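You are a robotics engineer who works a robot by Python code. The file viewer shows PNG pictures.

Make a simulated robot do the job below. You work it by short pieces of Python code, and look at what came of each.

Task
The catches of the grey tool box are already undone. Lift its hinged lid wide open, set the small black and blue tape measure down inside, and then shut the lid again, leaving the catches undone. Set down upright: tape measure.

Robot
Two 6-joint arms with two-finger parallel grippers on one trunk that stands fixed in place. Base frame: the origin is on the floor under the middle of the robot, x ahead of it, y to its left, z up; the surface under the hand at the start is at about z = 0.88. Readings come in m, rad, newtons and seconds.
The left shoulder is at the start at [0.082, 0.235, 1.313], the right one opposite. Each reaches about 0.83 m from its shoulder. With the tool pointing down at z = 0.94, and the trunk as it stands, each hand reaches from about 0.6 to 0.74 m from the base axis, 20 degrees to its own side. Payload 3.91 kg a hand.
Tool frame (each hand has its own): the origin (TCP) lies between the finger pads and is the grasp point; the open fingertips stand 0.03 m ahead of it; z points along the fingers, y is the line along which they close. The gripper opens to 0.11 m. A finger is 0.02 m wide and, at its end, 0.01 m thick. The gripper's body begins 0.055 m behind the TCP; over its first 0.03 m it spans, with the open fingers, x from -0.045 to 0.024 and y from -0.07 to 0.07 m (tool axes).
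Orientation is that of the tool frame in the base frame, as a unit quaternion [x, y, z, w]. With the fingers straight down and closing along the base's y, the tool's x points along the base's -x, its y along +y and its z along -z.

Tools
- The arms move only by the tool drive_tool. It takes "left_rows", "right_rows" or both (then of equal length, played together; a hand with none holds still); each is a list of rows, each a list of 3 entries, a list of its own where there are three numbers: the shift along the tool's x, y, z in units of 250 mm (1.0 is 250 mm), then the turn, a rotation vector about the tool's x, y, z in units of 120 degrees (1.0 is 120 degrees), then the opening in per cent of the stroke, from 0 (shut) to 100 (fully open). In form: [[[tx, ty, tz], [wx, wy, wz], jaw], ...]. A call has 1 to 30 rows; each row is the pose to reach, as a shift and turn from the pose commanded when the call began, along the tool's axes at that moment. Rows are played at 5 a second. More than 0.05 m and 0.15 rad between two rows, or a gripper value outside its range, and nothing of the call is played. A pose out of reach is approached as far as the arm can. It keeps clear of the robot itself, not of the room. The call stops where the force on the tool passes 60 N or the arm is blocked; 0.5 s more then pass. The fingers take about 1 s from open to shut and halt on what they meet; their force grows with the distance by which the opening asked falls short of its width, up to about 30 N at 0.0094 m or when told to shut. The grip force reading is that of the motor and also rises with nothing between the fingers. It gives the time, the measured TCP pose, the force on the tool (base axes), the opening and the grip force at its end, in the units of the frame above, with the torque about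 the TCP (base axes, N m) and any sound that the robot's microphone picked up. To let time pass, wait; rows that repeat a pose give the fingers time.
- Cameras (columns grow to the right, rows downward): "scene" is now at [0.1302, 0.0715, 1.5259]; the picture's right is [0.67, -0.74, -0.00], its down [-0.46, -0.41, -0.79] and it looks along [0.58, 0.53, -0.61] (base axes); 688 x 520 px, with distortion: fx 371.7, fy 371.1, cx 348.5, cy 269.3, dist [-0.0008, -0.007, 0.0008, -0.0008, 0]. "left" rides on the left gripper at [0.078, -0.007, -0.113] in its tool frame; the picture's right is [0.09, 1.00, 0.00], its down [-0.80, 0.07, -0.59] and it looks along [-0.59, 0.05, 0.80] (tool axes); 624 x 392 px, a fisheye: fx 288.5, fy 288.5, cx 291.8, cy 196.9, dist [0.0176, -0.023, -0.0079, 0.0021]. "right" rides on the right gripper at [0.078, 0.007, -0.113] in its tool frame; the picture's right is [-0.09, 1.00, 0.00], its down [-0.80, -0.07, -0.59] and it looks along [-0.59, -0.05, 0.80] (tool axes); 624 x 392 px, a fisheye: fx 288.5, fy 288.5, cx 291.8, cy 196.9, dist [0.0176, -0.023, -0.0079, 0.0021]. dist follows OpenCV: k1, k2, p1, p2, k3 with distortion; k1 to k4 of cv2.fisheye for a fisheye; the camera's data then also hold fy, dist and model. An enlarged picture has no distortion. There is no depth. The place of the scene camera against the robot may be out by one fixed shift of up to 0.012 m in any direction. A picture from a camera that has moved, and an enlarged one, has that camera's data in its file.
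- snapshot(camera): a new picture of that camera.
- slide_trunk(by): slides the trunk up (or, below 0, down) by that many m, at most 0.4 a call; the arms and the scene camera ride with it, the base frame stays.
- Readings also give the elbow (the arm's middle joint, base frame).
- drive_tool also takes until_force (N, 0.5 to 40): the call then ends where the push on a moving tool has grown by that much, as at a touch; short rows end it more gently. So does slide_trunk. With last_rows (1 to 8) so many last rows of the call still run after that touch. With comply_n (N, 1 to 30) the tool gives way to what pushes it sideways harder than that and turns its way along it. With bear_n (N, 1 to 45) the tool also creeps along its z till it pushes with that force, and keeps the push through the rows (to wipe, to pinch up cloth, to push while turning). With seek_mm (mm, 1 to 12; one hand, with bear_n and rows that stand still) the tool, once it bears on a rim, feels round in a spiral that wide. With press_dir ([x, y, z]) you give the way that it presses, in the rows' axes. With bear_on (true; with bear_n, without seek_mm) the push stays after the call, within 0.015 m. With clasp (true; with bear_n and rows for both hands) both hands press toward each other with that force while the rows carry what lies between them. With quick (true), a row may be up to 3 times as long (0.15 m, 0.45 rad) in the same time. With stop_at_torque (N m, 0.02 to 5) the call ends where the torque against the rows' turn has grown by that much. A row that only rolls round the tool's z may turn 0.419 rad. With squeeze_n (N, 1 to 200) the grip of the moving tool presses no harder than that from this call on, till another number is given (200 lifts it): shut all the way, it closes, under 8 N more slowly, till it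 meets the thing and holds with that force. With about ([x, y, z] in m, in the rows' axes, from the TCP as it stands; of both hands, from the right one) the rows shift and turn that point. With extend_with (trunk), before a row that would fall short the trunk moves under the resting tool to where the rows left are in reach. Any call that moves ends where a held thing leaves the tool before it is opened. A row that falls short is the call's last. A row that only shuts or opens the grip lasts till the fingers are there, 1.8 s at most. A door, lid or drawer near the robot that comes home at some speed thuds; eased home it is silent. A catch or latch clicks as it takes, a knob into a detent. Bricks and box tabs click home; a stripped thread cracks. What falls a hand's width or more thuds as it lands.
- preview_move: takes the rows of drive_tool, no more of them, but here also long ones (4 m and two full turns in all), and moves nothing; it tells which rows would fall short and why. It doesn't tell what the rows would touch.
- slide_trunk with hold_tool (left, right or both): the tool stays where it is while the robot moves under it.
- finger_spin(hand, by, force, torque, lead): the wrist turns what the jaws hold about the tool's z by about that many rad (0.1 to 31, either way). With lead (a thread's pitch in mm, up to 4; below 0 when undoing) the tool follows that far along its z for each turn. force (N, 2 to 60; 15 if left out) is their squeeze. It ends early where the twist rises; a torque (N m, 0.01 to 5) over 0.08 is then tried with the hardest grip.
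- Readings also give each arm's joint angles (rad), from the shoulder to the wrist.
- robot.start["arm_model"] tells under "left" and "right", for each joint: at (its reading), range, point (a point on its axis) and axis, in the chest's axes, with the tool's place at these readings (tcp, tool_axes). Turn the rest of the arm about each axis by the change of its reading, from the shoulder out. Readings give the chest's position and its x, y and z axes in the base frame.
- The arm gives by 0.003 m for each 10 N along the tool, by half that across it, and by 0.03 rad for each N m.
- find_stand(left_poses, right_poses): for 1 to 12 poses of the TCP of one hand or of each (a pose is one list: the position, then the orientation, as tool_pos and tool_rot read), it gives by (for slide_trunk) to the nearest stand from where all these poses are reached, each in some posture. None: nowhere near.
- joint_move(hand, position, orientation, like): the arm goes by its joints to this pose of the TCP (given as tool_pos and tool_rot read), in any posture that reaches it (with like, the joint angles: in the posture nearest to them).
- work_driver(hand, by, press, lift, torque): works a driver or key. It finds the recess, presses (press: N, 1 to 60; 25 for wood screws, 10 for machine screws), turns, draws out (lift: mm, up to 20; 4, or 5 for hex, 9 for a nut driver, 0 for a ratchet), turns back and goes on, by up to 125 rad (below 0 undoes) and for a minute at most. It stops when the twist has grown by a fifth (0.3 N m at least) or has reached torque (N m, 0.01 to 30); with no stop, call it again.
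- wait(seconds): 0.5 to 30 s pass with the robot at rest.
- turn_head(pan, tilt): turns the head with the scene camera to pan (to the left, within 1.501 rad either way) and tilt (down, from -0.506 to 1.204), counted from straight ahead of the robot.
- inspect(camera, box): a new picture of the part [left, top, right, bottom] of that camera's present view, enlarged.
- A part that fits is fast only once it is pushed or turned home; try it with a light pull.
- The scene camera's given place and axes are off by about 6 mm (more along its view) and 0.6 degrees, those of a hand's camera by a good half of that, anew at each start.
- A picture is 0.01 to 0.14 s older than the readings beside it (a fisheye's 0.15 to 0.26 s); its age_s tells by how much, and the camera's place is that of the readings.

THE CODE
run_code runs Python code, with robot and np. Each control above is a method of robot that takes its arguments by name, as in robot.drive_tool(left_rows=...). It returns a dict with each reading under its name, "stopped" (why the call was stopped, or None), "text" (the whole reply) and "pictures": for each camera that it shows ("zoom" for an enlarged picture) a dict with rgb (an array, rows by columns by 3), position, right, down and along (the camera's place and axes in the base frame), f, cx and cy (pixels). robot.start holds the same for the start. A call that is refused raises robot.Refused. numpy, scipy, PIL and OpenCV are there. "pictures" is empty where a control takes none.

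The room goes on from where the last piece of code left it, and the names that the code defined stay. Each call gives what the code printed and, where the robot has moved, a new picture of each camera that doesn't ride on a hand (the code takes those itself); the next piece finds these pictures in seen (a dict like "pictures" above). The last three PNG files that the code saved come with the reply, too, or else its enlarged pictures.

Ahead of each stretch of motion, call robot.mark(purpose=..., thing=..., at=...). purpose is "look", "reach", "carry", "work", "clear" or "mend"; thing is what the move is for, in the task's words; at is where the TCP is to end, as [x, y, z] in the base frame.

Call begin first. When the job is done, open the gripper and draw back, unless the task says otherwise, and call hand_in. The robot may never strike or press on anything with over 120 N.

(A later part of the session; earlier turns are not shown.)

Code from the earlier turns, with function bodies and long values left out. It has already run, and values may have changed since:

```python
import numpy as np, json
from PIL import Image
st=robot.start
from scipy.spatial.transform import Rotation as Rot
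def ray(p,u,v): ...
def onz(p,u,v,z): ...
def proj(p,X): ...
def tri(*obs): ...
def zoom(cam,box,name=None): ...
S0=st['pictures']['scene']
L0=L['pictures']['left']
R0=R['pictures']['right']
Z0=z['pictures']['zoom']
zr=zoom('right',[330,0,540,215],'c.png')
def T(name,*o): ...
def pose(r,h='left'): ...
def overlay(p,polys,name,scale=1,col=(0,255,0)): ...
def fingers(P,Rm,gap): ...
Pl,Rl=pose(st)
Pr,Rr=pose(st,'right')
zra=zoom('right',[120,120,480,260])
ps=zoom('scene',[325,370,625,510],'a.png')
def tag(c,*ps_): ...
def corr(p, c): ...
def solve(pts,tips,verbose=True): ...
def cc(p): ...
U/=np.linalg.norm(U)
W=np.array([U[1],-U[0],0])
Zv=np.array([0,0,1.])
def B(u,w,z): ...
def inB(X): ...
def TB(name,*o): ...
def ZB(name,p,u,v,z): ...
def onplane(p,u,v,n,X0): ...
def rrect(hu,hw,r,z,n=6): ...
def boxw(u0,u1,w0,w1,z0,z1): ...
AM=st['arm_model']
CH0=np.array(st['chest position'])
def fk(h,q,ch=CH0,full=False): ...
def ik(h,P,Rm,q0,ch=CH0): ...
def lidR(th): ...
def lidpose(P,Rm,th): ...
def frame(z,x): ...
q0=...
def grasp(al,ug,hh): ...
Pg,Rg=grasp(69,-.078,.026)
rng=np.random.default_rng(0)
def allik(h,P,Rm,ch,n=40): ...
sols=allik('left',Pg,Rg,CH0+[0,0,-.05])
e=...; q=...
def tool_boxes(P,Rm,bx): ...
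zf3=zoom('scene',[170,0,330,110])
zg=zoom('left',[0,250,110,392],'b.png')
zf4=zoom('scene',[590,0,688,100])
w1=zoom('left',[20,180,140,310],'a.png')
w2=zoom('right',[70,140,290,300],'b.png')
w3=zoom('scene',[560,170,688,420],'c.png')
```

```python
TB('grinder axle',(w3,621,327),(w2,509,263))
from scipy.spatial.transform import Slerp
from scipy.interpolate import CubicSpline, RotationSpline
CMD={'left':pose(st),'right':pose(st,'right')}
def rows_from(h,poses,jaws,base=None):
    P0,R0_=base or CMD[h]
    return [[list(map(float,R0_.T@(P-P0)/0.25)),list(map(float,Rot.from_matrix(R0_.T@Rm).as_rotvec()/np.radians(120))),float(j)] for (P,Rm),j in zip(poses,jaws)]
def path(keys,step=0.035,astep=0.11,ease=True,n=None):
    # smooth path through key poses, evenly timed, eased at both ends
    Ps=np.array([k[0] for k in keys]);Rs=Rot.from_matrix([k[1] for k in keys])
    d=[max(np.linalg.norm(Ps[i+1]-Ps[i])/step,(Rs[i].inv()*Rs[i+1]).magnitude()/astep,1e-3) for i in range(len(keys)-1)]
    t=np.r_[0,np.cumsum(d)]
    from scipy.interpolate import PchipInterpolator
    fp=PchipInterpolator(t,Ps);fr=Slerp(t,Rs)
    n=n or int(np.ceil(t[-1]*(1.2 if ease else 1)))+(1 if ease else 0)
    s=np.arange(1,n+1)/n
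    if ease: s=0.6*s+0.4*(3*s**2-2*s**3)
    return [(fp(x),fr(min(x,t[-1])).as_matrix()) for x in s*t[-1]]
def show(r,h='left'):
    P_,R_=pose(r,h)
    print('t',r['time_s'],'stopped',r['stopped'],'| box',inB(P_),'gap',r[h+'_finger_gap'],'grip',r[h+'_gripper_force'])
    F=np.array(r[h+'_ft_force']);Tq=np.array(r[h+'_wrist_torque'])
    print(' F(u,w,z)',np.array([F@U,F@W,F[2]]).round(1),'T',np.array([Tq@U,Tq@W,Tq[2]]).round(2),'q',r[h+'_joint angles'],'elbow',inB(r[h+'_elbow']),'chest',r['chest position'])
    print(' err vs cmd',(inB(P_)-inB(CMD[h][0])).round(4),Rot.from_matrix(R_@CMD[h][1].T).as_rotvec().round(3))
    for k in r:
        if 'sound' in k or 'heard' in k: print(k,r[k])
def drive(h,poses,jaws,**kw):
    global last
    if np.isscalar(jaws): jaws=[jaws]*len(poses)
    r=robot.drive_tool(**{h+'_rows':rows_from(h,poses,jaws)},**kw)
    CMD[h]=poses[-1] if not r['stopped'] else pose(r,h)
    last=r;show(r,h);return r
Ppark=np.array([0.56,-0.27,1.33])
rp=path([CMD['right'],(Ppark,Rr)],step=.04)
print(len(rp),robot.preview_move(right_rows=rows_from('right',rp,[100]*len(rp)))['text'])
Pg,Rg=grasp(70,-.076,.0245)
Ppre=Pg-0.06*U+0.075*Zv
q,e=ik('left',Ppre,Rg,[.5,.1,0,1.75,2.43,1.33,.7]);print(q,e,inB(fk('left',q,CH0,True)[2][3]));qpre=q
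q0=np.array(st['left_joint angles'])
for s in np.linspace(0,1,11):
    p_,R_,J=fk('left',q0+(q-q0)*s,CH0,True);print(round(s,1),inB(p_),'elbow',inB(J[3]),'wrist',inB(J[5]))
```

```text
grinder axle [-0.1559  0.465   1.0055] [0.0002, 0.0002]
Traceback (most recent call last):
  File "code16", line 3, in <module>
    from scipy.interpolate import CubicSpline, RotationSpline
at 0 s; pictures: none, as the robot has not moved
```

```python
from scipy.spatial.transform import Slerp
from scipy.interpolate import PchipInterpolator
CMD={'left':pose(st),'right':pose(st,'right')}
def rows_from(h,poses,jaws,base=None):
    P0,R0_=base or CMD[h]
    return [[list(map(float,R0_.T@(P-P0)/0.25)),list(map(float,Rot.from_matrix(R0_.T@Rm).as_rotvec()/np.radians(120))),float(j)] for (P,Rm),j in zip(poses,jaws)]
def path(keys,step=0.035,astep=0.11,ease=True,n=None):
    Ps=np.array([k[0] for k in keys]);Rs=Rot.from_matrix([k[1] for k in keys])
    d=[max(np.linalg.norm(Ps[i+1]-Ps[i])/step,(Rs[i].inv()*Rs[i+1]).magnitude()/astep,1e-3) for i in range(len(keys)-1)]
    t=np.r_[0,np.cumsum(d)]
    fp=PchipInterpolator(t,Ps);fr=Slerp(t,Rs)
    n=n or int(np.ceil(t[-1]*(1.2 if ease else 1)))+(1 if ease else 0)
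    s=np.arange(1,n+1)/n
    if ease: s=0.6*s+0.4*(3*s**2-2*s**3)
    return [(fp(x),fr(min(x,t[-1])).as_matrix()) for x in s*t[-1]]
def show(r,h='left'):
    P_,R_=pose(r,h)
    print('t',r['time_s'],'stopped',r['stopped'],'| box',inB(P_),'gap',r[h+'_finger_gap'],'grip',r[h+'_gripper_force'])
    F=np.array(r[h+'_ft_force']);Tq=np.array(r[h+'_wrist_torque'])
    print(' F(u,w,z)',np.array([F@U,F@W,F[2]]).round(1),'T',np.array([Tq@U,Tq@W,Tq[2]]).round(2),'q',r[h+'_joint angles'],'elbow',inB(r[h+'_elbow']),'chest',r['chest position'])
    print(' err vs cmd',(inB(P_)-inB(CMD[h][0])).round(4),Rot.from_matrix(R_@CMD[h][1].T).as_rotvec().round(3))
    for k in r:
        if 'sound' in k or 'heard' in k: print(k,r[k])
def drive(h,poses,jaws,**kw):
    global last
    if np.isscalar(jaws): jaws=[jaws]*len(poses)
    r=robot.drive_tool(**{h+'_rows':rows_from(h,poses,jaws)},**kw)
    CMD[h]=poses[-1] if not r['stopped'] else pose(r,h)
    last=r;show(r,h);return r
Ppark=np.array([0.56,-0.27,1.33])
rp=path([CMD['right'],(Ppark,Rr)],step=.04)
print(len(rp),robot.preview_move(right_rows=rows_from('right',rp,[100]*len(rp)))['text'])
Pg,Rg=grasp(70,-.076,.0245)
Ppre=Pg-0.06*U+0.075*Zv
q,e=ik('left',Ppre,Rg,[.5,.1,0,1.75,2.43,1.33,.7]);print(q,e,inB(fk('left',q,CH0,True)[2][3]));qpre=q
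q0=np.array(st['left_joint angles'])
for s in np.linspace(0,1,11):
    p_,R_,J=fk('left',q0+(q-q0)*s,CH0,True);print(round(s,1),inB(p_),'elbow',inB(J[3]),'wrist',inB(J[5]))
```

```text
13 right hand would fall short: row 1, 2, 3, 4, 5, 6, 7, 8, 9, 10, 11, 12, 13 (row 1: joint 5 at its end (1 is at the shoulder); short by 0.02 m and 0.0 rad; no clear posture reaches the last pose from here; with extend_with the robot looks for a place from which the rows are in reach)
[ 0.4971 -0.0513  0.      1.9633  2.3131  1.4395  0.5144] 9.102806723708396e-08 [-0.4454 -0.1534  1.0132]
0.0 [-0.2268 -0.2501  1.4054] elbow [-0.4178 -0.4696  1.5841] wrist [-0.2275 -0.2502  1.5954]
0.1 [-0.1871 -0.2048  1.3723] elbow [-0.3723 -0.5094  1.5215] wrist [-0.193  -0.282   1.5458]
0.2 [-0.1558 -0.1564  1.3607] elbow [-0.3336 -0.5312  1.4468] wrist [-0.1661 -0.2973  1.4878]
0.3 [-0.1287 -0.1166  1.3655] elbow [-0.304  -0.5334  1.3653] wrist [-0.1484 -0.2956  1.4262]
0.4 [-0.1025 -0.0919  1.3761] elbow [-0.2853 -0.5158  1.2822] wrist [-0.1411 -0.2777  1.3658]
0.5 [-0.0765 -0.0822  1.38  ] elbow [-0.2792 -0.4796  1.2032] wrist [-0.1448 -0.2456  1.3112]
0.6 [-0.0537 -0.0813  1.3669] elbow [-0.2865 -0.4277  1.1332] wrist [-0.1597 -0.2025  1.266 ]
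0.7 [-0.0402 -0.0797  1.3323] elbow [-0.3076 -0.3641  1.0765] wrist [-0.1854 -0.152   1.2332]
0.8 [-0.0445 -0.0681  1.2786] elbow [-0.3421 -0.2935  1.0364] wrist [-0.2209 -0.0986  1.2147]
0.9 [-0.0747 -0.0411  1.2157] elbow [-0.3887 -0.2214  1.0151] wrist [-0.2646 -0.0466  1.2113]
1.0 [-0.136  -0.      1.1575] elbow [-0.4454 -0.1534  1.0132] wrist [-0.3145 -0.      1.2225]
at 0 s; pictures: scene
```

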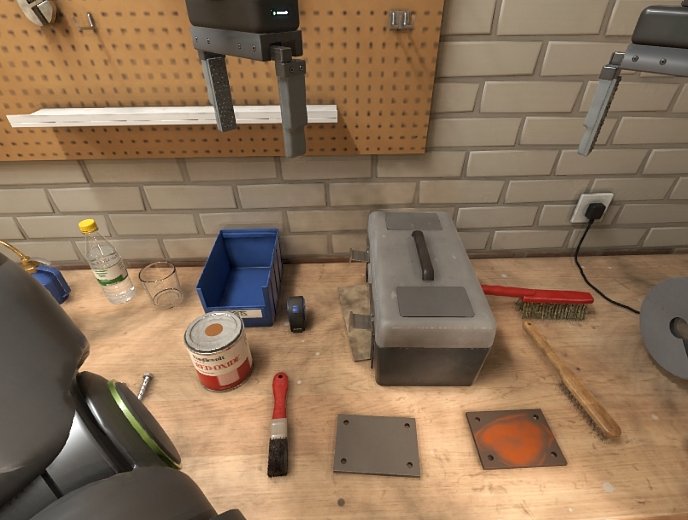

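```python
Ppark=np.array([0.62,-0.28,1.34]);Rpark=Rot.from_rotvec([0,-np.radians(35),0]).as_matrix()@Rr
print(Rpark[:,2])
rp=path([CMD['right'],(Ppark,Rpark)],step=.04)
pv=robot.preview_move(right_rows=rows_from('right',rp,[100]*len(rp)))['text'];print(len(rp),pv)
q=np.array(st['right_joint angles'])
for P_,R_ in rp[::3]+rp[-1:]:
    q,e=ik('right',P_,R_,q);print(q.round(2),round(e,4),inB(fk('right',q,CH0,True)[2][3]))
```

```text
[ 0.5719  0.     -0.8203]
13 right hand would fall short: row 1, 2, 3, 4, 5, 6, 7, 8, 9, 10, 11, 12, 13 (row 1: joint 5 at its end (1 is at the shoulder); short by 0.02 m and 0.035 rad; no clear posture reaches the last pose from here; it does with the tool turned by [0.209, 0.0, 0.157] rad about the base axes; with extend_with the robot looks for a place from which the rows are in reach)
[ 2.11 -0.13  0.    0.03  0.45 -1.98  0.55] 0.0075 [-0.5491  0.1043  1.4847]
[ 2.07 -0.03  0.    0.03  0.34 -2.    0.42] 0.051 [-0.5578  0.1416  1.4847]
[ 2.    0.12  0.    0.03  0.25 -1.98  0.24] 0.0958 [-0.5787  0.1958  1.4833]
[ 1.94  0.3   0.    0.03  0.23 -1.91  0.05] 0.1269 [-0.614   0.2535  1.4795]
[ 1.89  0.45  0.    0.03  0.27 -1.83 -0.11] 0.1404 [-0.651   0.2955  1.4737]
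[ 1.89  0.45  0.    0.03  0.27 -1.83 -0.11] 0.1404 [-0.651   0.2955  1.4737]
at 0 s; pictures: scene
```

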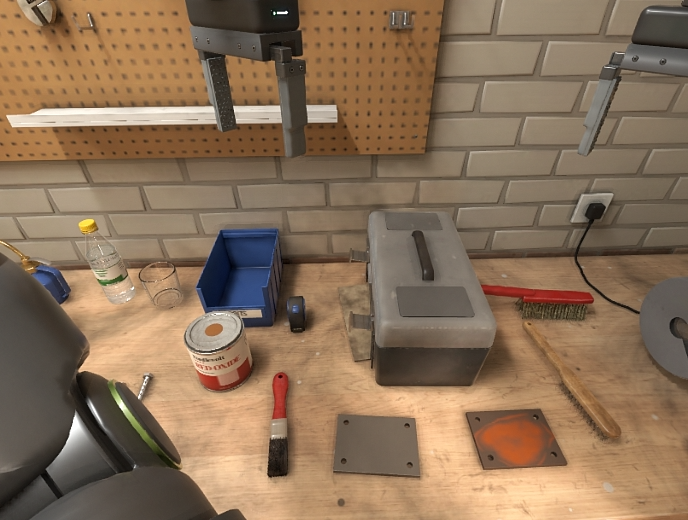

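```python
qr0=np.array(st['right_joint angles'])
def jpath(h,qa,qb,n,ch=CH0):
    Pa,Ra=fk(h,qa,ch);off=CMD[h][0]-Pa;dR=CMD[h][1]@Ra.T
    s=np.arange(1,n+1)/n;s=0.6*s+0.4*(3*s**2-2*s**3)
    out=[]
    for x in s:
        p_,R_=fk(h,qa+(qb-qa)*x,ch);out.append((p_+off,dR@R_))
    return out
for qb in ([1.55,.5,0,.6,.25,-1.7,0],[1.5,.5,0,.7,.2,-1.7,0.]):
    qb=np.array(qb);p_,R_,J=fk('right',qb,CH0,True);print(p_,inB(p_),R_[:,2],J[3])
    rp=jpath('right',qr0,qb,13)
    print(max(np.linalg.norm(rp[i+1][0]-rp[i][0]) for i in range(12)),robot.preview_move(right_rows=rows_from('right',rp,[100]*len(rp)))['text'])
```

```text
[ 0.7715 -0.3531  1.3485] [-0.4478  0.5995  1.3485] [ 0.4653 -0.0907 -0.8805] [ 0.4372 -0.311   1.3626]
0.04720214536396642 every row is in reach
[ 0.7714 -0.3627  1.3481] [-0.4544  0.6066  1.3481] [ 0.5001 -0.1551 -0.852 ] [ 0.4374 -0.3154  1.3454]
0.04835899735115648 every row is in reach
at 0 s; pictures: scene
```

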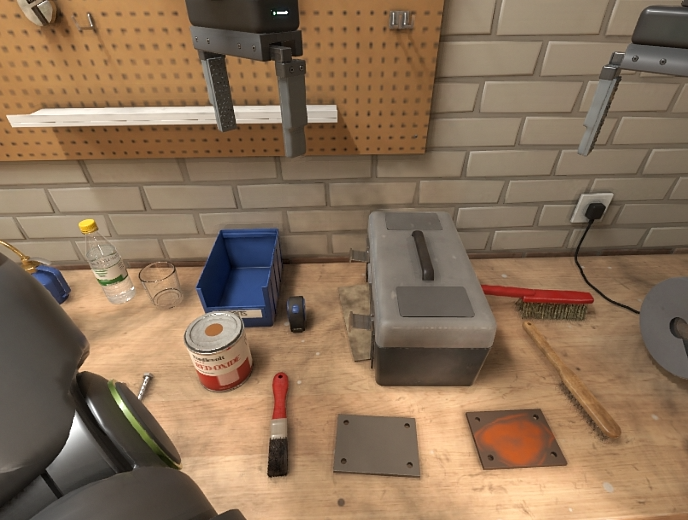

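```python
for qb in ([1.0,.25,0,1.3,.15,-1.9,0.1],[1.1,.2,0,1.1,.2,-1.95,0.15],[.8,.25,0,1.6,.15,-1.95,0.1]):
    qb=np.array(qb);p_,R_,J=fk('right',qb,CH0,True);print(p_,inB(p_),R_[:,2],J[3],J[5])
    rp=jpath('right',qr0,qb,13)
    print(max(np.linalg.norm(rp[i+1][0]-rp[i][0]) for i in range(12)),robot.preview_move(right_rows=rows_from('right',rp,[100]*len(rp)))['text'])
```

```text
[ 0.7025 -0.2478  1.1511] [-0.4278  0.4753  1.1511] [ 0.3824 -0.0888 -0.9198] [ 0.4003 -0.2751  1.153 ] [ 0.6299 -0.2309  1.3258]
0.044198243331573905 every row is in reach
[ 0.7058 -0.2092  1.1437] [-0.3994  0.449   1.1437] [ 0.2276 -0.025  -0.9735] [ 0.4164 -0.25    1.1807] [ 0.6625 -0.2045  1.3287]
0.040876975928385746 every row is in reach
[ 0.6497 -0.2568  1.1181] [-0.4729  0.4463  1.1181] [ 0.4273 -0.0864 -0.9   ] [ 0.3578 -0.29    1.095 ] [ 0.5685 -0.2403  1.2891]
0.04743256276410967 every row is in reach
at 0 s; pictures: scene
```

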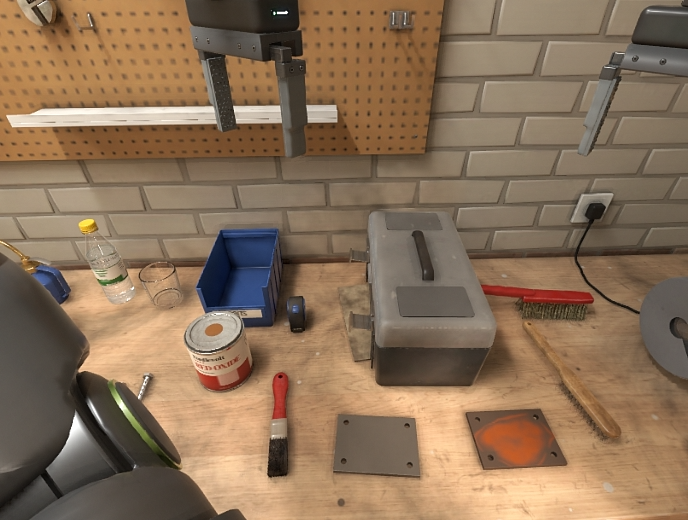

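```python
for qb in ([1.1,.25,0,1.75,.15,-1.92,0.1],[1.2,.22,0,1.55,.15,-1.92,0.1]):
    qb=np.array(qb);p_,R_,J=fk('right',qb,CH0,True);print(p_,inB(p_),R_[:,2],J[3],J[5])
    rp=jpath('right',qr0,qb,12)
    print([inB(p[0]).round(2) for p in rp[::2]])
    print(max(np.linalg.norm(rp[i+1][0]-rp[i][0]) for i in range(11)),robot.preview_move(right_rows=rows_from('right',rp,[100]*len(rp)))['text'])
```

```text
[ 0.6697 -0.2017  1.3324] [-0.4209  0.4192  1.3324] [ 0.7916 -0.0109 -0.611 ] [ 0.4168 -0.267   1.1849] [ 0.5193 -0.1997  1.4485]
[array([-0.27,  0.17,  1.4 ]), array([-0.26,  0.22,  1.39]), array([-0.27,  0.28,  1.39]), array([-0.3 ,  0.35,  1.37]), array([-0.34,  0.39,  1.35]), array([-0.4 ,  0.41,  1.34])]
0.036177128093821086 every row is in reach
[ 0.6965 -0.1836  1.3367] [-0.3889  0.4238  1.3367] [ 0.7239 -0.0026 -0.6899] [ 0.4298 -0.2483  1.2156] [ 0.559  -0.1831  1.4678]
[array([-0.27,  0.17,  1.4 ]), array([-0.26,  0.21,  1.39]), array([-0.26,  0.28,  1.38]), array([-0.29,  0.34,  1.37]), array([-0.32,  0.39,  1.35]), array([-0.37,  0.42,  1.34])]
0.03392809352966441 every row is in reach
at 0 s; pictures: scene
```

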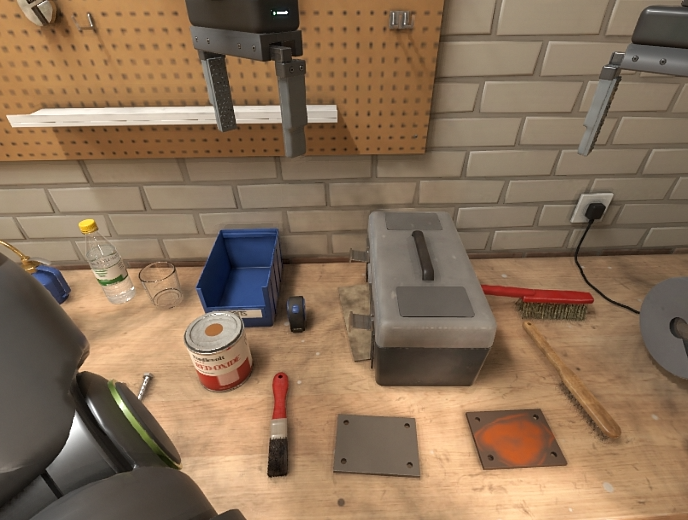

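```python
qb=np.array([1.05,.33,0,1.85,.15,-1.92,0.1])
rp=jpath('right',qr0,qb,13)
pv=robot.preview_move(right_rows=rows_from('right',rp,[100]*len(rp)))['text'];print(pv,rp[-1][0],inB(rp[-1][0]))
assert 'every row' in pv
robot.mark(purpose='clear',thing="room for the tool box's lid",at=rp[-1][0].tolist())
r=drive('right',rp,100)
robot.mark(purpose='reach',thing='lid of the grey tool box',at=Pg.tolist())
r=robot.joint_move(hand='left',position=Ppre.tolist(),orientation=Rot.from_matrix(Rg).as_quat().tolist(),like=qpre.tolist())
CMD['left']=(Ppre,Rg);show(r);print(r['text'])
L1=robot.snapshot(camera='left')['pictures']['left'];tag('L',L1)
overlay(cc(L1),[rrect(.2,.1035,.018,1.005),rrect(.2,.1035,.018,1.045)]+boxw(-.066,.066,-.011,.011,1.070,1.0775),'a.png',2)
R1=robot.snapshot(camera='right')['pictures']['right'];tag('R',R1);Image.fromarray(R1['rgb']).resize((1248,784),Image.LANCZOS).save('b.png')
```

```text
every row is in reach [ 0.6581 -0.2367  1.3346] [-0.4531  0.4372  1.3346]
t 3.7 stopped None | box [-0.4582  0.4373  1.3353] gap 0.1101 grip 0.1
 F(u,w,z) [-0.2 -0.3  0.1] T [ 0.03 -0.   -0.02] q [1.042, 0.335, 0.0, 1.869, 0.157, -1.93, 0.101] elbow [-0.6808  0.3139  1.1735] chest [0.0045, 0.002, 1.3124]
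 err vs cmd [-0.0051  0.      0.0007] [-0.001 -0.     0.   ]
Traceback (most recent call last):
  File "code22", line 8, in <module>
    r=robot.joint_move(hand='left',position=Ppre.tolist(),orientation=Rot.from_matrix(Rg).as_quat().tolist(),like=qpre.tolist())
Refused: it found no way there; nothing moved
at 4 s; pictures: scene
```

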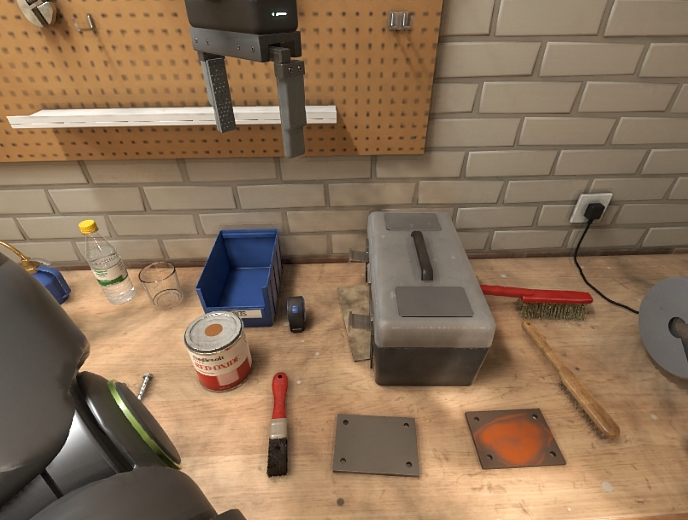

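```python
CMD['right']=pose(last,'right')
print(last['left_tool_pos'],last['left_tool_rot'],last['left_joint angles'])
CMD['left']=pose(last)
q0=np.array(last['left_joint angles'])
lp=jpath('left',q0,qpre,28)
print(max(np.linalg.norm(lp[i+1][0]-lp[i][0]) for i in range(27)),max(Rot.from_matrix(lp[i+1][1]@lp[i][1].T).magnitude() for i in range(27)))
print(robot.preview_move(left_rows=rows_from('left',lp,[100]*len(lp)))['text'])
def pl_(P,Rm): return list(map(float,P))+list(map(float,Rot.from_matrix(Rm).as_quat()))
print(robot.find_stand(left_poses=[pl_(Ppre,Rg)])['text'])
for th in (0,40,80,90,100,110):
    print(th,robot.find_stand(left_poses=[pl_(*lidpose(Pg,Rg,np.radians(th)))])['text'])
```

```text
[0.367, 0.4264, 1.403] [0.001, 1.0, -0.001, -0.002] [0.141, 2.449, 0.0, 1.765, 2.459, -1.555, 0.159]
0.02655609039795689 0.18551544601355505
left hand would fall short: row 9, 10, 11, 21 (row 9: joint 4 at its end (1 is at the shoulder); short by 0.011 m and 0.087 rad; another posture of the arm reaches the last pose; with extend_with the robot looks for a place from which the rows are in reach)
by: 0.0
0 by: 0.0
40 by: -0.1
80 by: None
90 by: None
100 by: None
110 by: None
at 4 s; pictures: scene
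```

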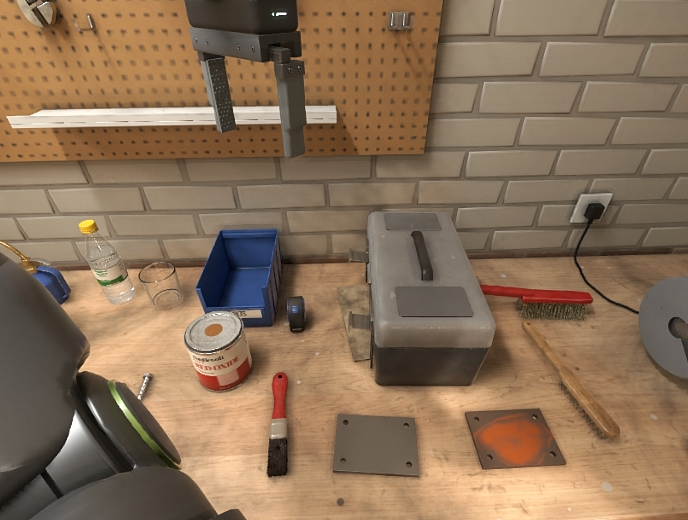

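```python
base_rows=lp
for th in (0,20,40,50,60,70,80):
    ps_=[lp[7],lp[14],lp[21],lp[-1],(Pg,Rg)]+[lidpose(Pg,Rg,np.radians(t)) for t in np.linspace(0,th,5)[1:]]
    q=qpre
    for P_,R_ in ps_[4:]: q,e=ik('left',P_,R_,q)
    print(th,q.round(2),round(e,4),robot.preview_move(left_rows=rows_from('left',ps_,[100]*len(ps_)))['text'])
```

```text
0 [0.45 0.08 0.   1.7  2.39 1.24 0.75] 0.0 left hand would fall short: row 3, 4, 5, 6, 7, 8, 9 (row 3: joint 4 at its end (1 is at the shoulder); short by 0.114 m and 5.131 rad; another posture of the arm reaches the last pose; with extend_with the robot looks for a place from which the rows are in reach)
20 [0.6  0.01 0.   1.58 2.21 1.34 0.46] 0.0 left hand would fall short: row 3, 4, 5, 6, 7, 8, 9 (row 3: joint 4 at its end (1 is at the shoulder); short by 0.114 m and 5.131 rad; another posture of the arm reaches the last pose; with extend_with the robot looks for a place from which the rows are in reach)
40 [ 0.73 -0.06  0.    1.36  2.02  1.37  0.25] 0.0 left hand would fall short: row 3, 4, 5, 6, 7, 8, 9 (row 3: joint 4 at its end (1 is at the shoulder); short by 0.114 m and 5.131 rad; another posture of the arm reaches the last pose; with extend_with the robot looks for a place from which the rows are in reach)
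50 [ 0.8  -0.08  0.    1.22  1.92  1.38  0.18] 0.0 left hand would fall short: row 3, 4, 5, 6, 7, 8, 9 (row 3: joint 4 at its end (1 is at the shoulder); short by 0.114 m and 5.131 rad; another posture of the arm reaches the last pose; with extend_with the robot looks for a place from which the rows are in reach)
60 [ 0.87 -0.1   0.    1.05  1.83  1.39  0.14] 0.0 left hand would fall short: row 3, 4, 5, 6, 7, 8, 9 (row 3: joint 4 at its end (1 is at the shoulder); short by 0.114 m and 5.131 rad; another posture of the arm reaches the last pose; with extend_with the robot looks for a place from which the rows are in reach)
70 [ 0.95 -0.12  0.    0.85  1.75  1.4   0.12] 0.0 left hand would fall short: row 3, 4, 5, 6, 7, 8, 9 (row 3: joint 4 at its end (1 is at the shoulder); short by 0.114 m and 5.131 rad; another posture of the arm reaches the last pose; with extend_with the robot looks for a place from which the rows are in reach)
80 [ 1.06 -0.13  0.    0.57  1.69  1.41  0.14] 0.0 left hand would fall short: row 3, 4, 5, 6, 7, 8, 9 (row 3: joint 4 at its end (1 is at the shoulder); short by 0.114 m and 5.131 rad; another posture of the arm reaches the last pose; with extend_with the robot looks for a place from which the rows are in reach)
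at 4 s; pictures: scene
```

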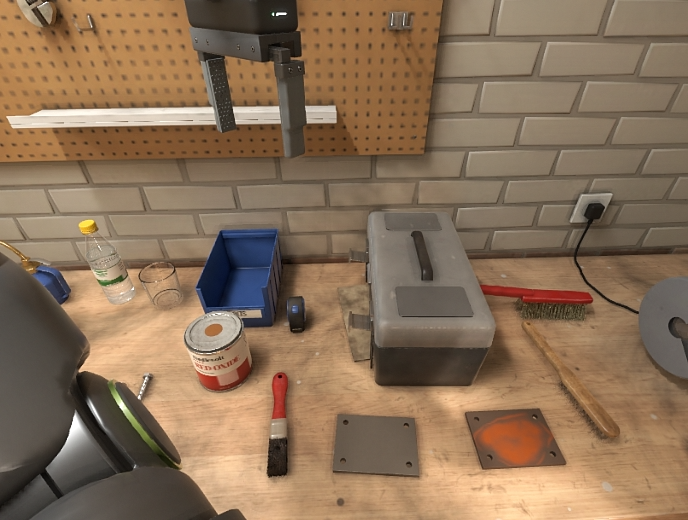

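```python
CH=np.array(last['chest position'])
offL=CMD['left'][0]-fk('left',np.array(last['left_joint angles']),CH)[0];print(offL)
def fs(*poses):
    t=robot.find_stand(left_poses=[pl_(*p_) for p_ in poses]);return t.get('by')
import time
t0=time.time()
for j1,j4 in((0.5,1.7),(0.75,1.35),(1.05,.9),(1.3,.6),(1.5,.3)):
    print(j1,j4,[(j2,fs(fk('left',[j1,j2,0,j4,1.8,1.4,.2],CH))) for j2 in(.1,0.,-.05,-.1,-.15,-.25)])
print(time.time()-t0)
print([(th,fs(lidpose(Pg,Rg,np.radians(th)))) for th in (10,20,30,40,50,60,70)])
```

```text
[ 0.0053  0.0027 -0.0014]
0.5 1.7 [(0.1, 0.0), (0.0, 0.0), (-0.05, 0.0), (-0.1, 0.0), (-0.15, 0.0), (-0.25, -0.1)]
0.75 1.35 [(0.1, -0.1), (0.0, -0.1), (-0.05, -0.1), (-0.1, -0.1), (-0.15, -0.1), (-0.25, -0.1)]
1.05 0.9 [(0.1, 0.0), (0.0, -0.1), (-0.05, -0.1), (-0.1, -0.1), (-0.15, -0.1), (-0.25, -0.1)]
1.3 0.6 [(0.1, None), (0.0, None), (-0.05, None), (-0.1, None), (-0.15, None), (-0.25, None)]
1.5 0.3 [(0.1, None), (0.0, None), (-0.05, None), (-0.1, None), (-0.15, None), (-0.25, None)]
3.7996606826782227
[(10, 0.0), (20, 0.0), (30, 0.0), (40, -0.1), (50, -0.1), (60, -0.1), (70, -0.1)]
at 4 s; pictures: scene
```

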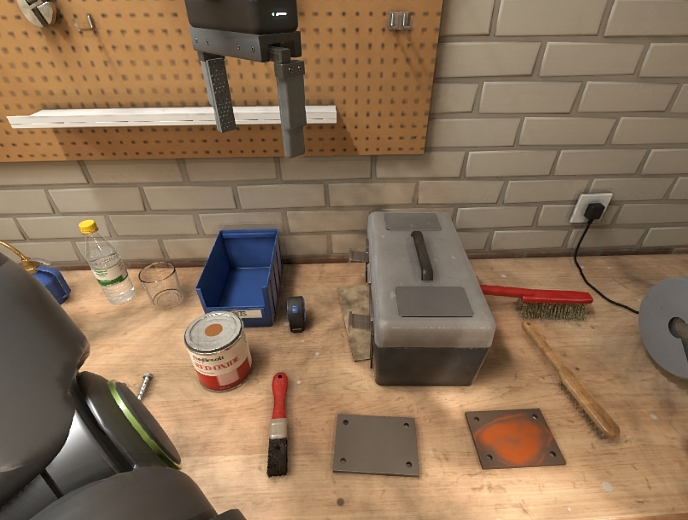

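```python
for th in (0,40,60,70,80,85,90,95,100,105,110):
    print(th,robot.preview_move(left_rows=rows_from('left',[lidpose(Pg,Rg,np.radians(th))],[100]))['text'][:420])
```

```text
0 left hand would fall short: row 1 (row 1: joint 2 at its end (1 is at the shoulder); short by 0.405 m and 2.374 rad; another posture of the arm reaches the last pose; with extend_with the robot looks for a place from which the rows are in reach)
40 left hand would fall short: row 1 (row 1: joint 2 at its end (1 is at the shoulder); short by 0.428 m and 2.81 rad; another posture of the arm reaches the last pose; with extend_with the robot looks for a place from which the rows are in reach)
60 left hand would fall short: row 1 (row 1: joint 2 at its end (1 is at the shoulder); short by 0.295 m and 1.92 rad; another posture of the arm reaches the last pose; with extend_with the robot looks for a place from which the rows are in reach)
70 left hand would fall short: row 1 (row 1: joint 2 at its end (1 is at the shoulder); short by 0.33 m and 1.99 rad; another posture of the arm reaches the last pose; with extend_with the robot looks for a place from which the rows are in reach)
80 left hand would fall short: row 1 (row 1: joint 2 at its end (1 is at the shoulder); short by 0.365 m and 2.025 rad; another posture of the arm reaches the last pose; with extend_with the robot looks for a place from which the rows are in reach)
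85 left hand would fall short: row 1 (row 1: joint 2 at its end (1 is at the shoulder); short by 0.382 m and 2.059 rad; another posture of the arm reaches the last pose; with extend_with the robot looks for a place from which the rows are in reach)
90 left hand would fall short: row 1 (row 1: joint 2 at its end (1 is at the shoulder); short by 0.401 m and 2.059 rad; the last pose is in reach with the trunk moved by -0.05 m; with extend_with the robot looks for a place from which the rows are in reach)
95 left hand would fall short: row 1 (row 1: joint 2 at its end (1 is at the shoulder); short by 0.419 m and 2.077 rad; the last pose is in reach with the trunk moved by -0.1 m; with extend_with the robot looks for a place from which the rows are in reach)
100 left hand would fall short: row 1 (row 1: joint 2 at its end (1 is at the shoulder); short by 0.437 m and 2.077 rad; the last pose is in reach with the trunk moved by -0.15 m; with extend_with the robot looks for a place from which the rows are in reach)
105 left hand would fall short: row 1 (row 1: joint 2 at its end (1 is at the shoulder); short by 0.453 m and 2.077 rad; the last pose is in reach with the trunk moved by -0.15 m; with extend_with the robot looks for a place from which the rows are in reach)
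110 left hand would fall short: row 1 (row 1: joint 2 at its end (1 is at the shoulder); short by 0.467 m and 2.077 rad; the last pose is in reach with the trunk moved by -0.2 m; with extend_with the robot looks for a place from which the rows are in reach)
at 4 s; pictures: scene
```

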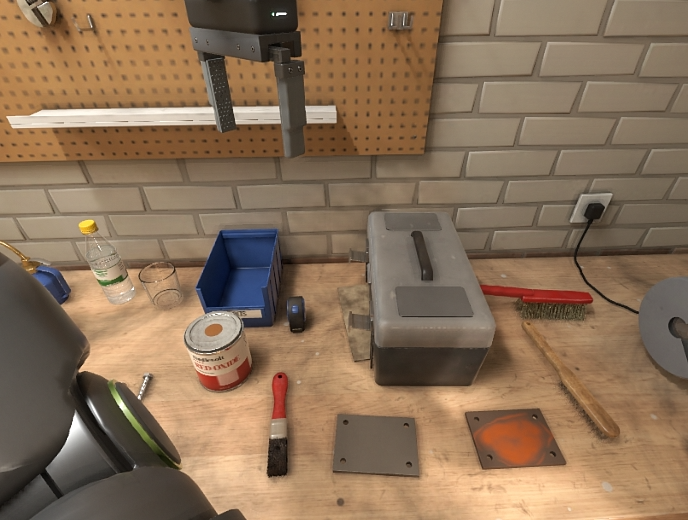

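```python
Ppre=B(-.125,-.02,1.22)
qpre,e=ik('left',Ppre-offL,Rg,qpre,CH);print(qpre,e,inB(fk('left',qpre,CH,True)[2][3]))
for s in np.linspace(0,1,6):
    p_,R_,J=fk('left',q0+(qpre-q0)*s,CH,True);print(round(s,1),inB(p_),'elbow',inB(J[3]))
robot.mark(purpose='reach',thing='lid of the grey tool box',at=Pg.tolist())
r=robot.joint_move(hand='left',position=Ppre.tolist(),orientation=Rot.from_matrix(Rg).as_quat().tolist(),like=qpre.tolist())
CMD['left']=(Ppre,Rg);last=r;show(r);print(r['text'])
L1=robot.snapshot(camera='left')['pictures']['left'];tag('L',L1)
overlay(cc(L1),[rrect(.2,.1035,.018,1.005),rrect(.2,.1035,.018,1.045)]+boxw(-.066,.066,-.011,.011,1.070,1.0775),'a.png',2)
R1=robot.snapshot(camera='right')['pictures']['right'];tag('R',R1);Image.fromarray(R1['rgb']).resize((1248,784),Image.LANCZOS).save('b.png')
```

```text
[0.6203 0.0765 0.     2.0572 2.4193 1.6485 0.4226] 2.605784220905713e-10 [-0.3909 -0.1527  1.0402]
0.0 [-0.2268 -0.2504  1.4044] elbow [-0.4178 -0.4696  1.5829]
0.2 [-0.1624 -0.1478  1.3764] elbow [-0.3389 -0.53    1.4537]
0.4 [-0.1154 -0.088   1.4191] elbow [-0.2855 -0.5148  1.301 ]
0.6 [-0.0667 -0.0936  1.43  ] elbow [-0.2715 -0.4282  1.1626]
0.8 [-0.0494 -0.0911  1.3468] elbow [-0.3064 -0.2948  1.0699]
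1.0 [-0.1307 -0.0215  1.2214] elbow [-0.3909 -0.1527  1.0402]
Traceback (most recent call last):
  File "code27", line 6, in <module>
    r=robot.joint_move(hand='left',position=Ppre.tolist(),orientation=Rot.from_matrix(Rg).as_quat().tolist(),like=qpre.tolist())
Refused: it found no way there; nothing moved
at 4 s; pictures: scene
```

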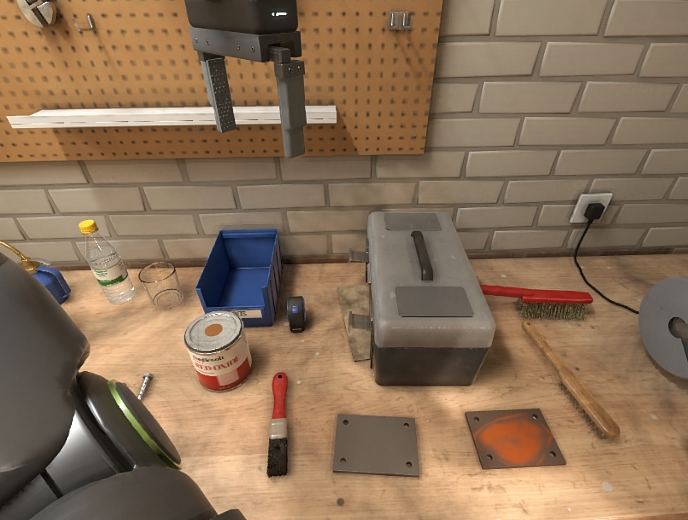

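```python
Ppre=Pg-0.06*U+0.075*Zv
qpre,e=ik('left',Ppre-offL,Rg,qpre,CH)
done=False
for s in (0.9,0.8,0.7,0.62):
    qs=q0+(qpre-q0)*s;p_,R_=fk('left',qs,CH);p_=p_+offL
    try:
        r=robot.joint_move(hand='left',position=p_.tolist(),orientation=Rot.from_matrix(R_).as_quat().tolist(),like=qs.tolist())
        CMD['left']=(p_,R_);last=r;print(s,qs);show(r);done=True;break
    except robot.Refused as ex: print(s,ex)
```

```text
0.9 it found no way there; nothing moved
0.8 it found no way there; nothing moved
0.7 it found no way there; nothing moved
0.62 it found no way there; nothing moved
at 4 s; pictures: scene
```

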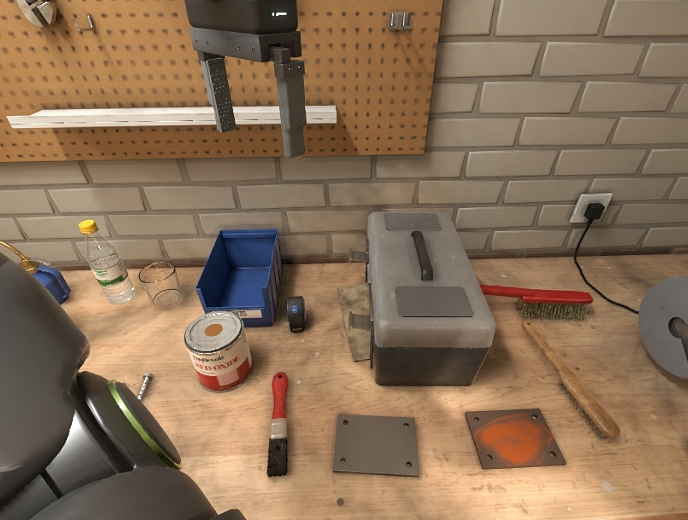

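```python
def jp2(qs_list,ns):
    out=[]
    for qa,qb_,n in zip(qs_list[:-1],qs_list[1:],ns):
        for x in np.arange(1,n+1)/n:
            p_,R_=fk('left',qa+(qb_-qa)*x,CH);out.append((p_+offL,R_))
    return out
tail=[(Pg,Rg),lidpose(Pg,Rg,.5),lidpose(Pg,Rg,1.),lidpose(Pg,Rg,1.36)]
for nm,ql,ns in [('lin',[q0,qpre],[26]),
   ('wrist first',[q0,np.array([.2,2.0,0,1.8,2.3,.3,.3]),qpre],[12,14]),
   ('shoulder first',[q0,np.array([.3,1.0,0,1.8,2.0,-1.0,.3]),qpre],[10,16]),
   ('j5 low',[q0,np.array([.3,1.5,0,1.8,1.9,-.8,.3]),np.array([.4,.7,0,1.85,1.9,.3,.4]),qpre],[8,9,9])]:
    lp=jp2(ql,ns)+tail
    print(nm,robot.preview_move(left_rows=rows_from('left',lp,[100]*len(lp)))['text'][:300])
```

```text
lin left hand would fall short: row 8, 9, 10, 21, 30 (row 8: joint 4 at its end (1 is at the shoulder); short by 0.017 m and 0.157 rad; another posture of the arm reaches the last pose; with extend_with the robot looks for a place from which the rows are in reach)
wrist first left hand would fall short: row 11, 18, 19, 20, 21, 22, 23, 24, 25, 26, 27, 28, 29, 30 (row 11: joint 4 at its end (1 is at the shoulder); short by 0.024 m and 0.175 rad; another posture of the arm reaches the last pose; with extend_with the robot looks for a place from which the rows are in reach)
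shoulder first left hand would fall short: row 6, 7, 8, 9, 10, 11, 12, 13, 14, 15, 16, 17, 18, 19, 20, 21, 30 (row 6: joint 4 at its end (1 is at the shoulder); short by 0.012 m and 0.052 rad; another posture of the arm reaches the last pose; with extend_with the robot looks for a place from which the rows are in 
j5 low left hand would fall short: row 7, 8, 9, 10, 11, 12, 13, 14, 15, 16, 17, 21, 30 (row 7: joint 4 at its end (1 is at the shoulder); short by 0.005 m and 0.017 rad; another posture of the arm reaches the last pose; with extend_with the robot looks for a place from which the rows are in reach)
at 4 s; pictures: scene
```

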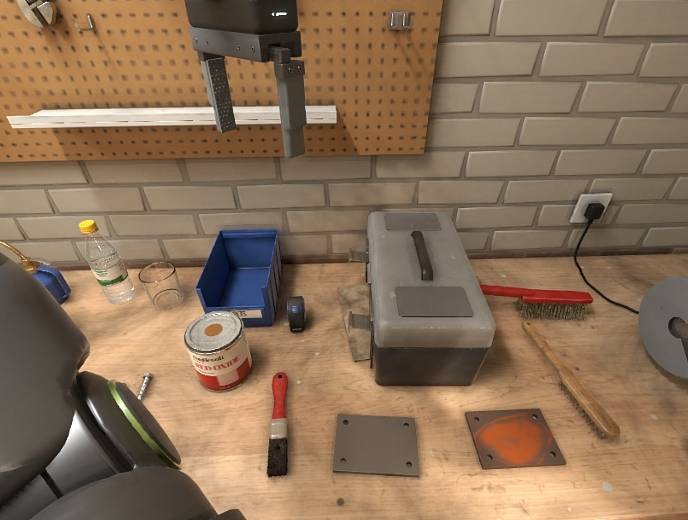

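```python
for s in (0.56,0.45,0.3,0.2):
    qs=q0+(qpre-q0)*s;p_,R_=fk('left',qs,CH);p_=p_+offL
    try:
        r=robot.joint_move(hand='left',position=p_.tolist(),orientation=Rot.from_matrix(R_).as_quat().tolist(),like=qs.tolist())
        CMD['left']=(p_,R_);last=r;print(s,qs);show(r);done=True;break
    except robot.Refused as ex: print(s,ex)
```

```text
0.56 it found no way there; nothing moved
0.45 it found no way there; nothing moved
0.3 [ 0.2459  1.6964  0.      1.8298  2.4136 -0.6555  0.262 ]
t 5.9 stopped None | box [-0.1219 -0.1119  1.3597] gap 0.11 grip 0.1
 F(u,w,z) [ 0.7 -0.   0.5] T [-0.01 -0.01  0.04] q [0.283, 1.655, 0.0, 1.822, 2.346, -0.686, 0.309] elbow [-0.2967 -0.5316  1.3506] chest [0.0049, 0.0021, 1.3109]
 err vs cmd [ 0.0035  0.0018 -0.0012] [-0.003  0.    -0.002]
at 6 s; pictures: scene
```

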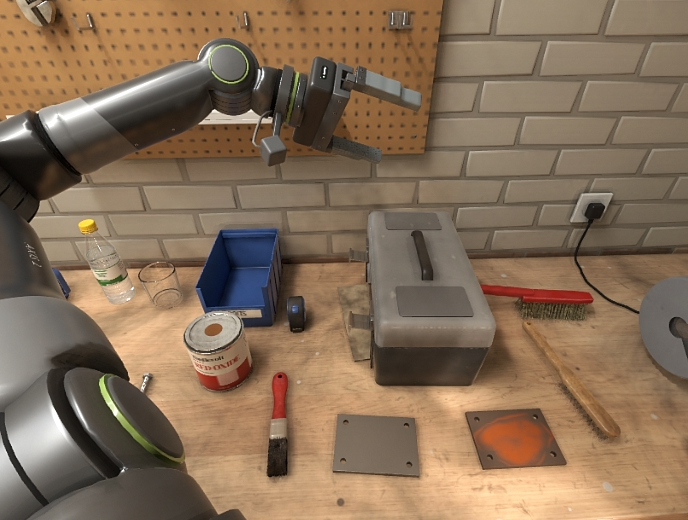

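```python
q1=np.array(last['left_joint angles'])
for s in np.linspace(0,1,8):
    p_,R_,J=fk('left',q1+(qpre-q1)*s,CH,True);print(round(s,1),inB(p_+offL),'elbow',inB(J[3]))
for s in (1,0.85,0.7,0.55):
    qs=q1+(qpre-q1)*s;p_,R_=fk('left',qs,CH);p_=p_+offL
    if s==1:p_,R_=Ppre,Rg
    try:
        r=robot.joint_move(hand='left',position=p_.tolist(),orientation=Rot.from_matrix(R_).as_quat().tolist(),like=qs.tolist())
        CMD['left']=(p_,R_);last=r;print(s,qs);show(r);done=True;break
    except robot.Refused as ex: print(s,ex)
```

```text
0.0 [-0.1229 -0.1119  1.3613] elbow [-0.3    -0.5292  1.3504]
0.1 [-0.1013 -0.0832  1.3737] elbow [-0.283  -0.5076  1.2699]
0.3 [-0.0786 -0.0716  1.3804] elbow [-0.2787 -0.4692  1.194 ]
0.4 [-0.0572 -0.0709  1.3699] elbow [-0.288 -0.417  1.127]
0.6 [-0.0437 -0.071   1.3366] elbow [-0.3109 -0.3545  1.0729]
0.7 [-0.047  -0.0621  1.2829] elbow [-0.3467 -0.2863  1.0347]
0.9 [-0.0758 -0.0382  1.2183] elbow [-0.394  -0.2173  1.0143]
1.0 [-0.136  -0.      1.1575] elbow [-0.4507 -0.1523  1.0124]
1 it found no way there; nothing moved
0.85 it found no way there; nothing moved
0.7 it found no way there; nothing moved
0.55 it found no way there; nothing moved
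at 6 s; pictures: scene
```

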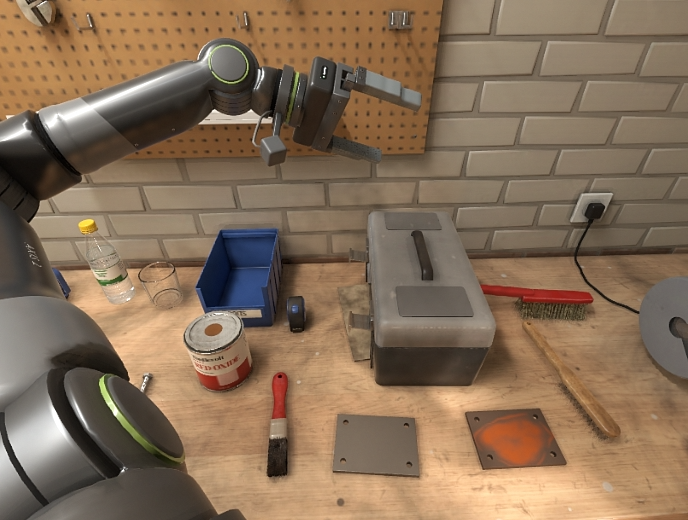

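```python
L1=robot.snapshot(camera='left')['pictures']['left'];tag('L',L1);Image.fromarray(L1['rgb']).resize((1248,784),Image.LANCZOS).save('a.png')
R1=robot.snapshot(camera='right')['pictures']['right'];tag('R',R1);Image.fromarray(R1['rgb']).resize((1248,784),Image.LANCZOS).save('b.png')
zh=zoom('scene',[180,20,440,190],'c.png');tag('S',zh)
print(last['text'])
print(inB(onplane(S0,338,105,U,B(.2,0,0))),inB(onplane(S0,338,124,U,B(.12,0,0))))
```

```text
time_s: 5.9
left_tool_pos: [0.5326, 0.3921, 1.3597]
left_tool_rot: [-0.088, 0.807, -0.433, 0.391]
left_ft_force: [0.5, 0.5, 0.5]
left_wrist_torque: [-0.02, 0.0, 0.04]
left_finger_gap: 0.11
left_gripper_force: 0.1
left_joint angles: [0.283, 1.655, 0.0, 1.822, 2.346, -0.686, 0.309]
left_elbow: [0.1206, 0.5843, 1.3506]
right_tool_pos: [0.6547, -0.2401, 1.3354]
right_tool_rot: [-0.05, 0.882, -0.071, 0.463]
right_ft_force: [-0.5, 0.2, 0.4]
right_wrist_torque: [0.0, 0.0, -0.01]
right_finger_gap: 0.1101
right_gripper_force: 0.1
right_joint angles: [1.044, 0.339, 0.0, 1.868, 0.161, -1.932, 0.103]
right_elbow: [0.4061, -0.3007, 1.1773]
trunk travel left (down, up): [-0.808, 0.132]
chest position: [0.0049, 0.0021, 1.3109]
chest axes: [[1.0, 0.0, -0.004], [0.0, 1.0, -0.0015], [0.004, 0.0015, 1.0]]
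head pan, tilt: [0.737, 0.656]
[ 0.2    -0.1738  1.3049] [ 0.12   -0.1723  1.2898]
at 6 s; pictures: a.png, b.png, c.png
```

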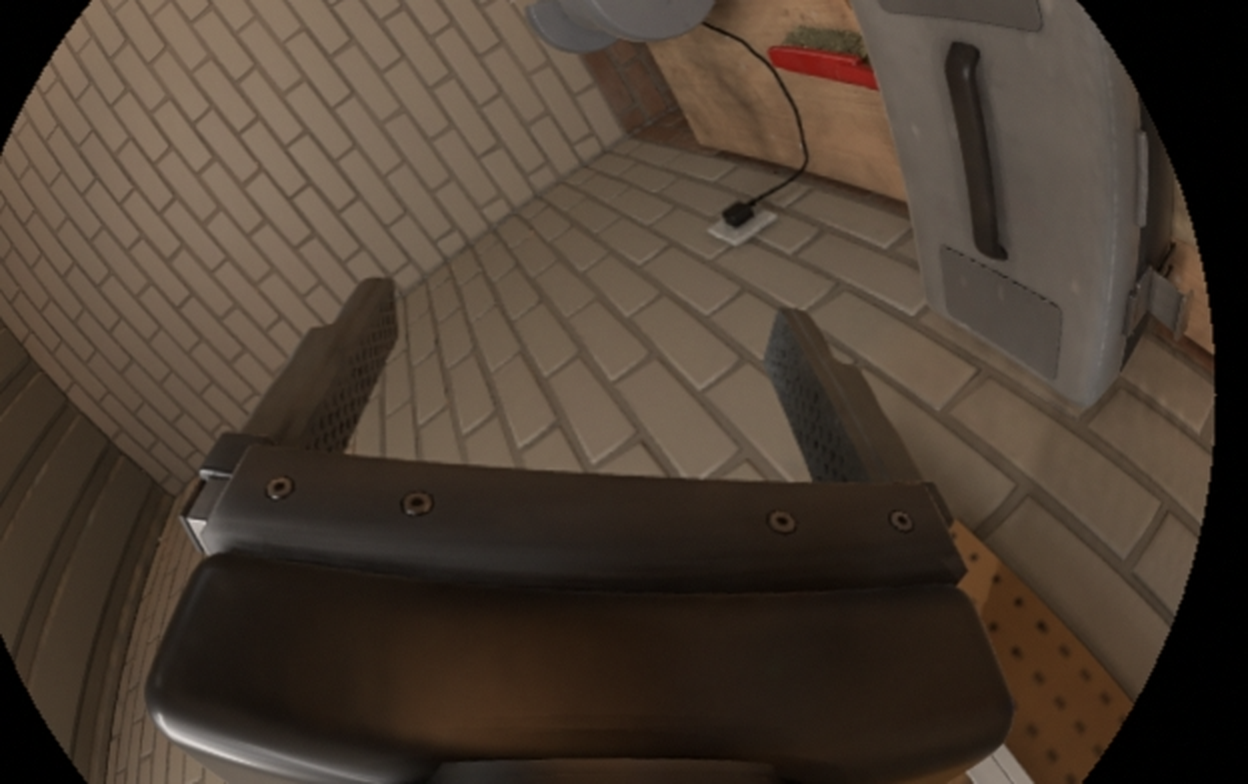

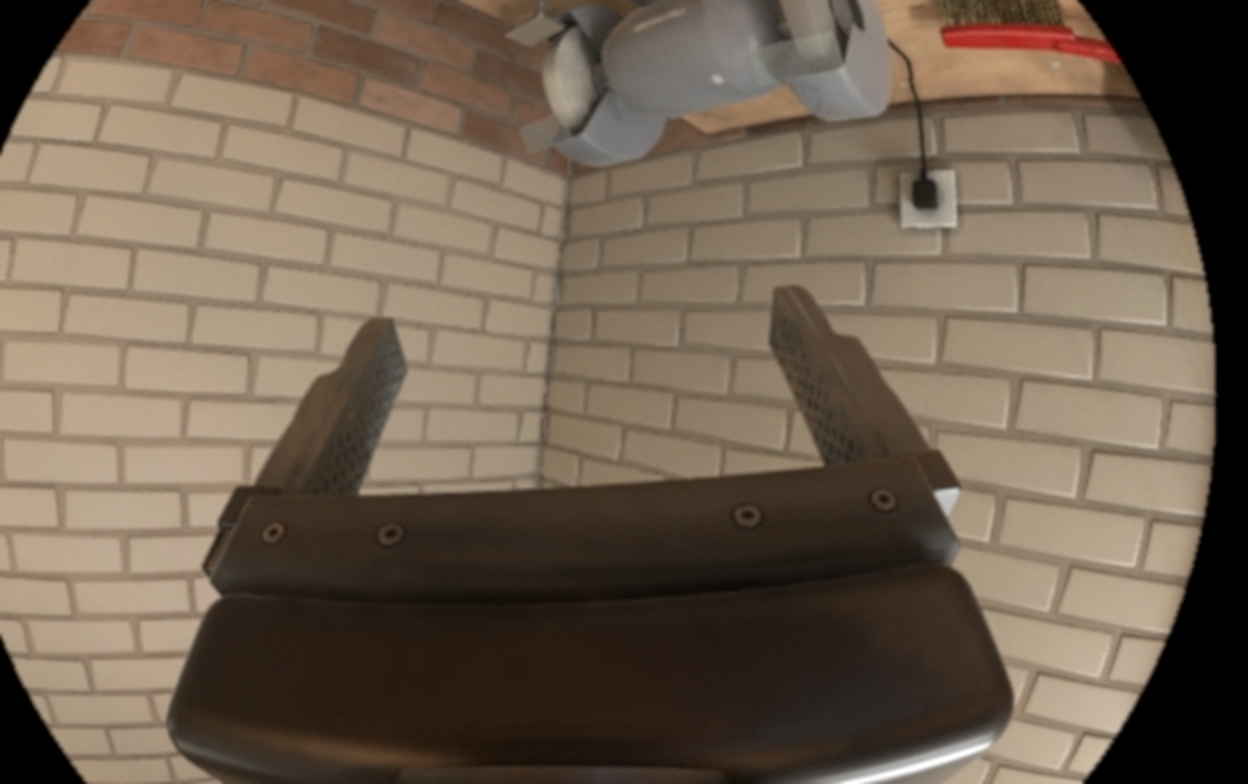

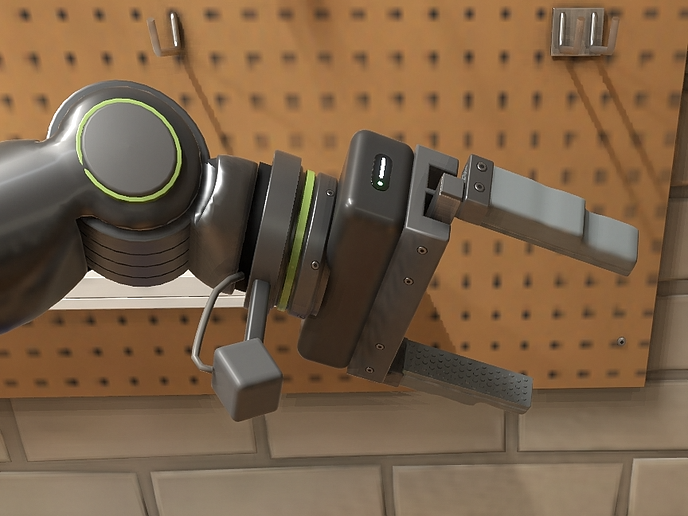

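```python
CH=np.array(last['chest position']);CA=np.array(last['chest axes']).T
CMD['left']=pose(last)
offL=CMD['left'][0]-fk('left',q1,CH)[0];print(offL,Rot.from_matrix(CMD['left'][1]@fk('left',q1,CH)[1].T).as_rotvec())
qpre,e=ik('left',Ppre-offL,Rg,qpre,CH)
tail=[(Pg,Rg)]+[lidpose(Pg,Rg,t) for t in (.3,.6,.9,1.1,1.25,1.36)]
for nm,ql,ns in [('lin',[q1,qpre],[12]),('lin',[q1,qpre],[20]),
   ('shoulder first',[q1,np.array([.3,.9,0,1.85,2.1,-.4,.3]),np.array([.35,.6,0,1.9,2.1,.4,.3]),qpre],[6,6,10]),
   ('j5 low',[q1,np.array([.3,1.1,0,1.85,1.7,-.4,.6]),np.array([.35,.8,0,1.9,1.7,.4,.6]),qpre],[6,6,10])]:
    lp=jp2(ql,ns)+tail
    print(nm,len(lp),robot.preview_move(left_rows=rows_from('left',lp,[100]*len(lp)))['text'][:300])
```

```text
[ 0.0055  0.0034 -0.0017] [-0.0027  0.0039 -0.0012]
lin 19 every row is in reach
lin 27 every row is in reach
shoulder first 29 left hand would fall short: row 10 (row 10: the arm can't take that pose from this posture; short by 0.014 m and 0.14 rad; another posture of the arm reaches the last pose; with extend_with the robot looks for a place from which the rows are in reach)
j5 low 29 left hand would fall short: row 10 (row 10: the arm can't take that pose from this posture; short by 0.016 m and 0.157 rad; another posture of the arm reaches the last pose; with extend_with the robot looks for a place from which the rows are in reach)
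at 6 s; pictures: scene
```

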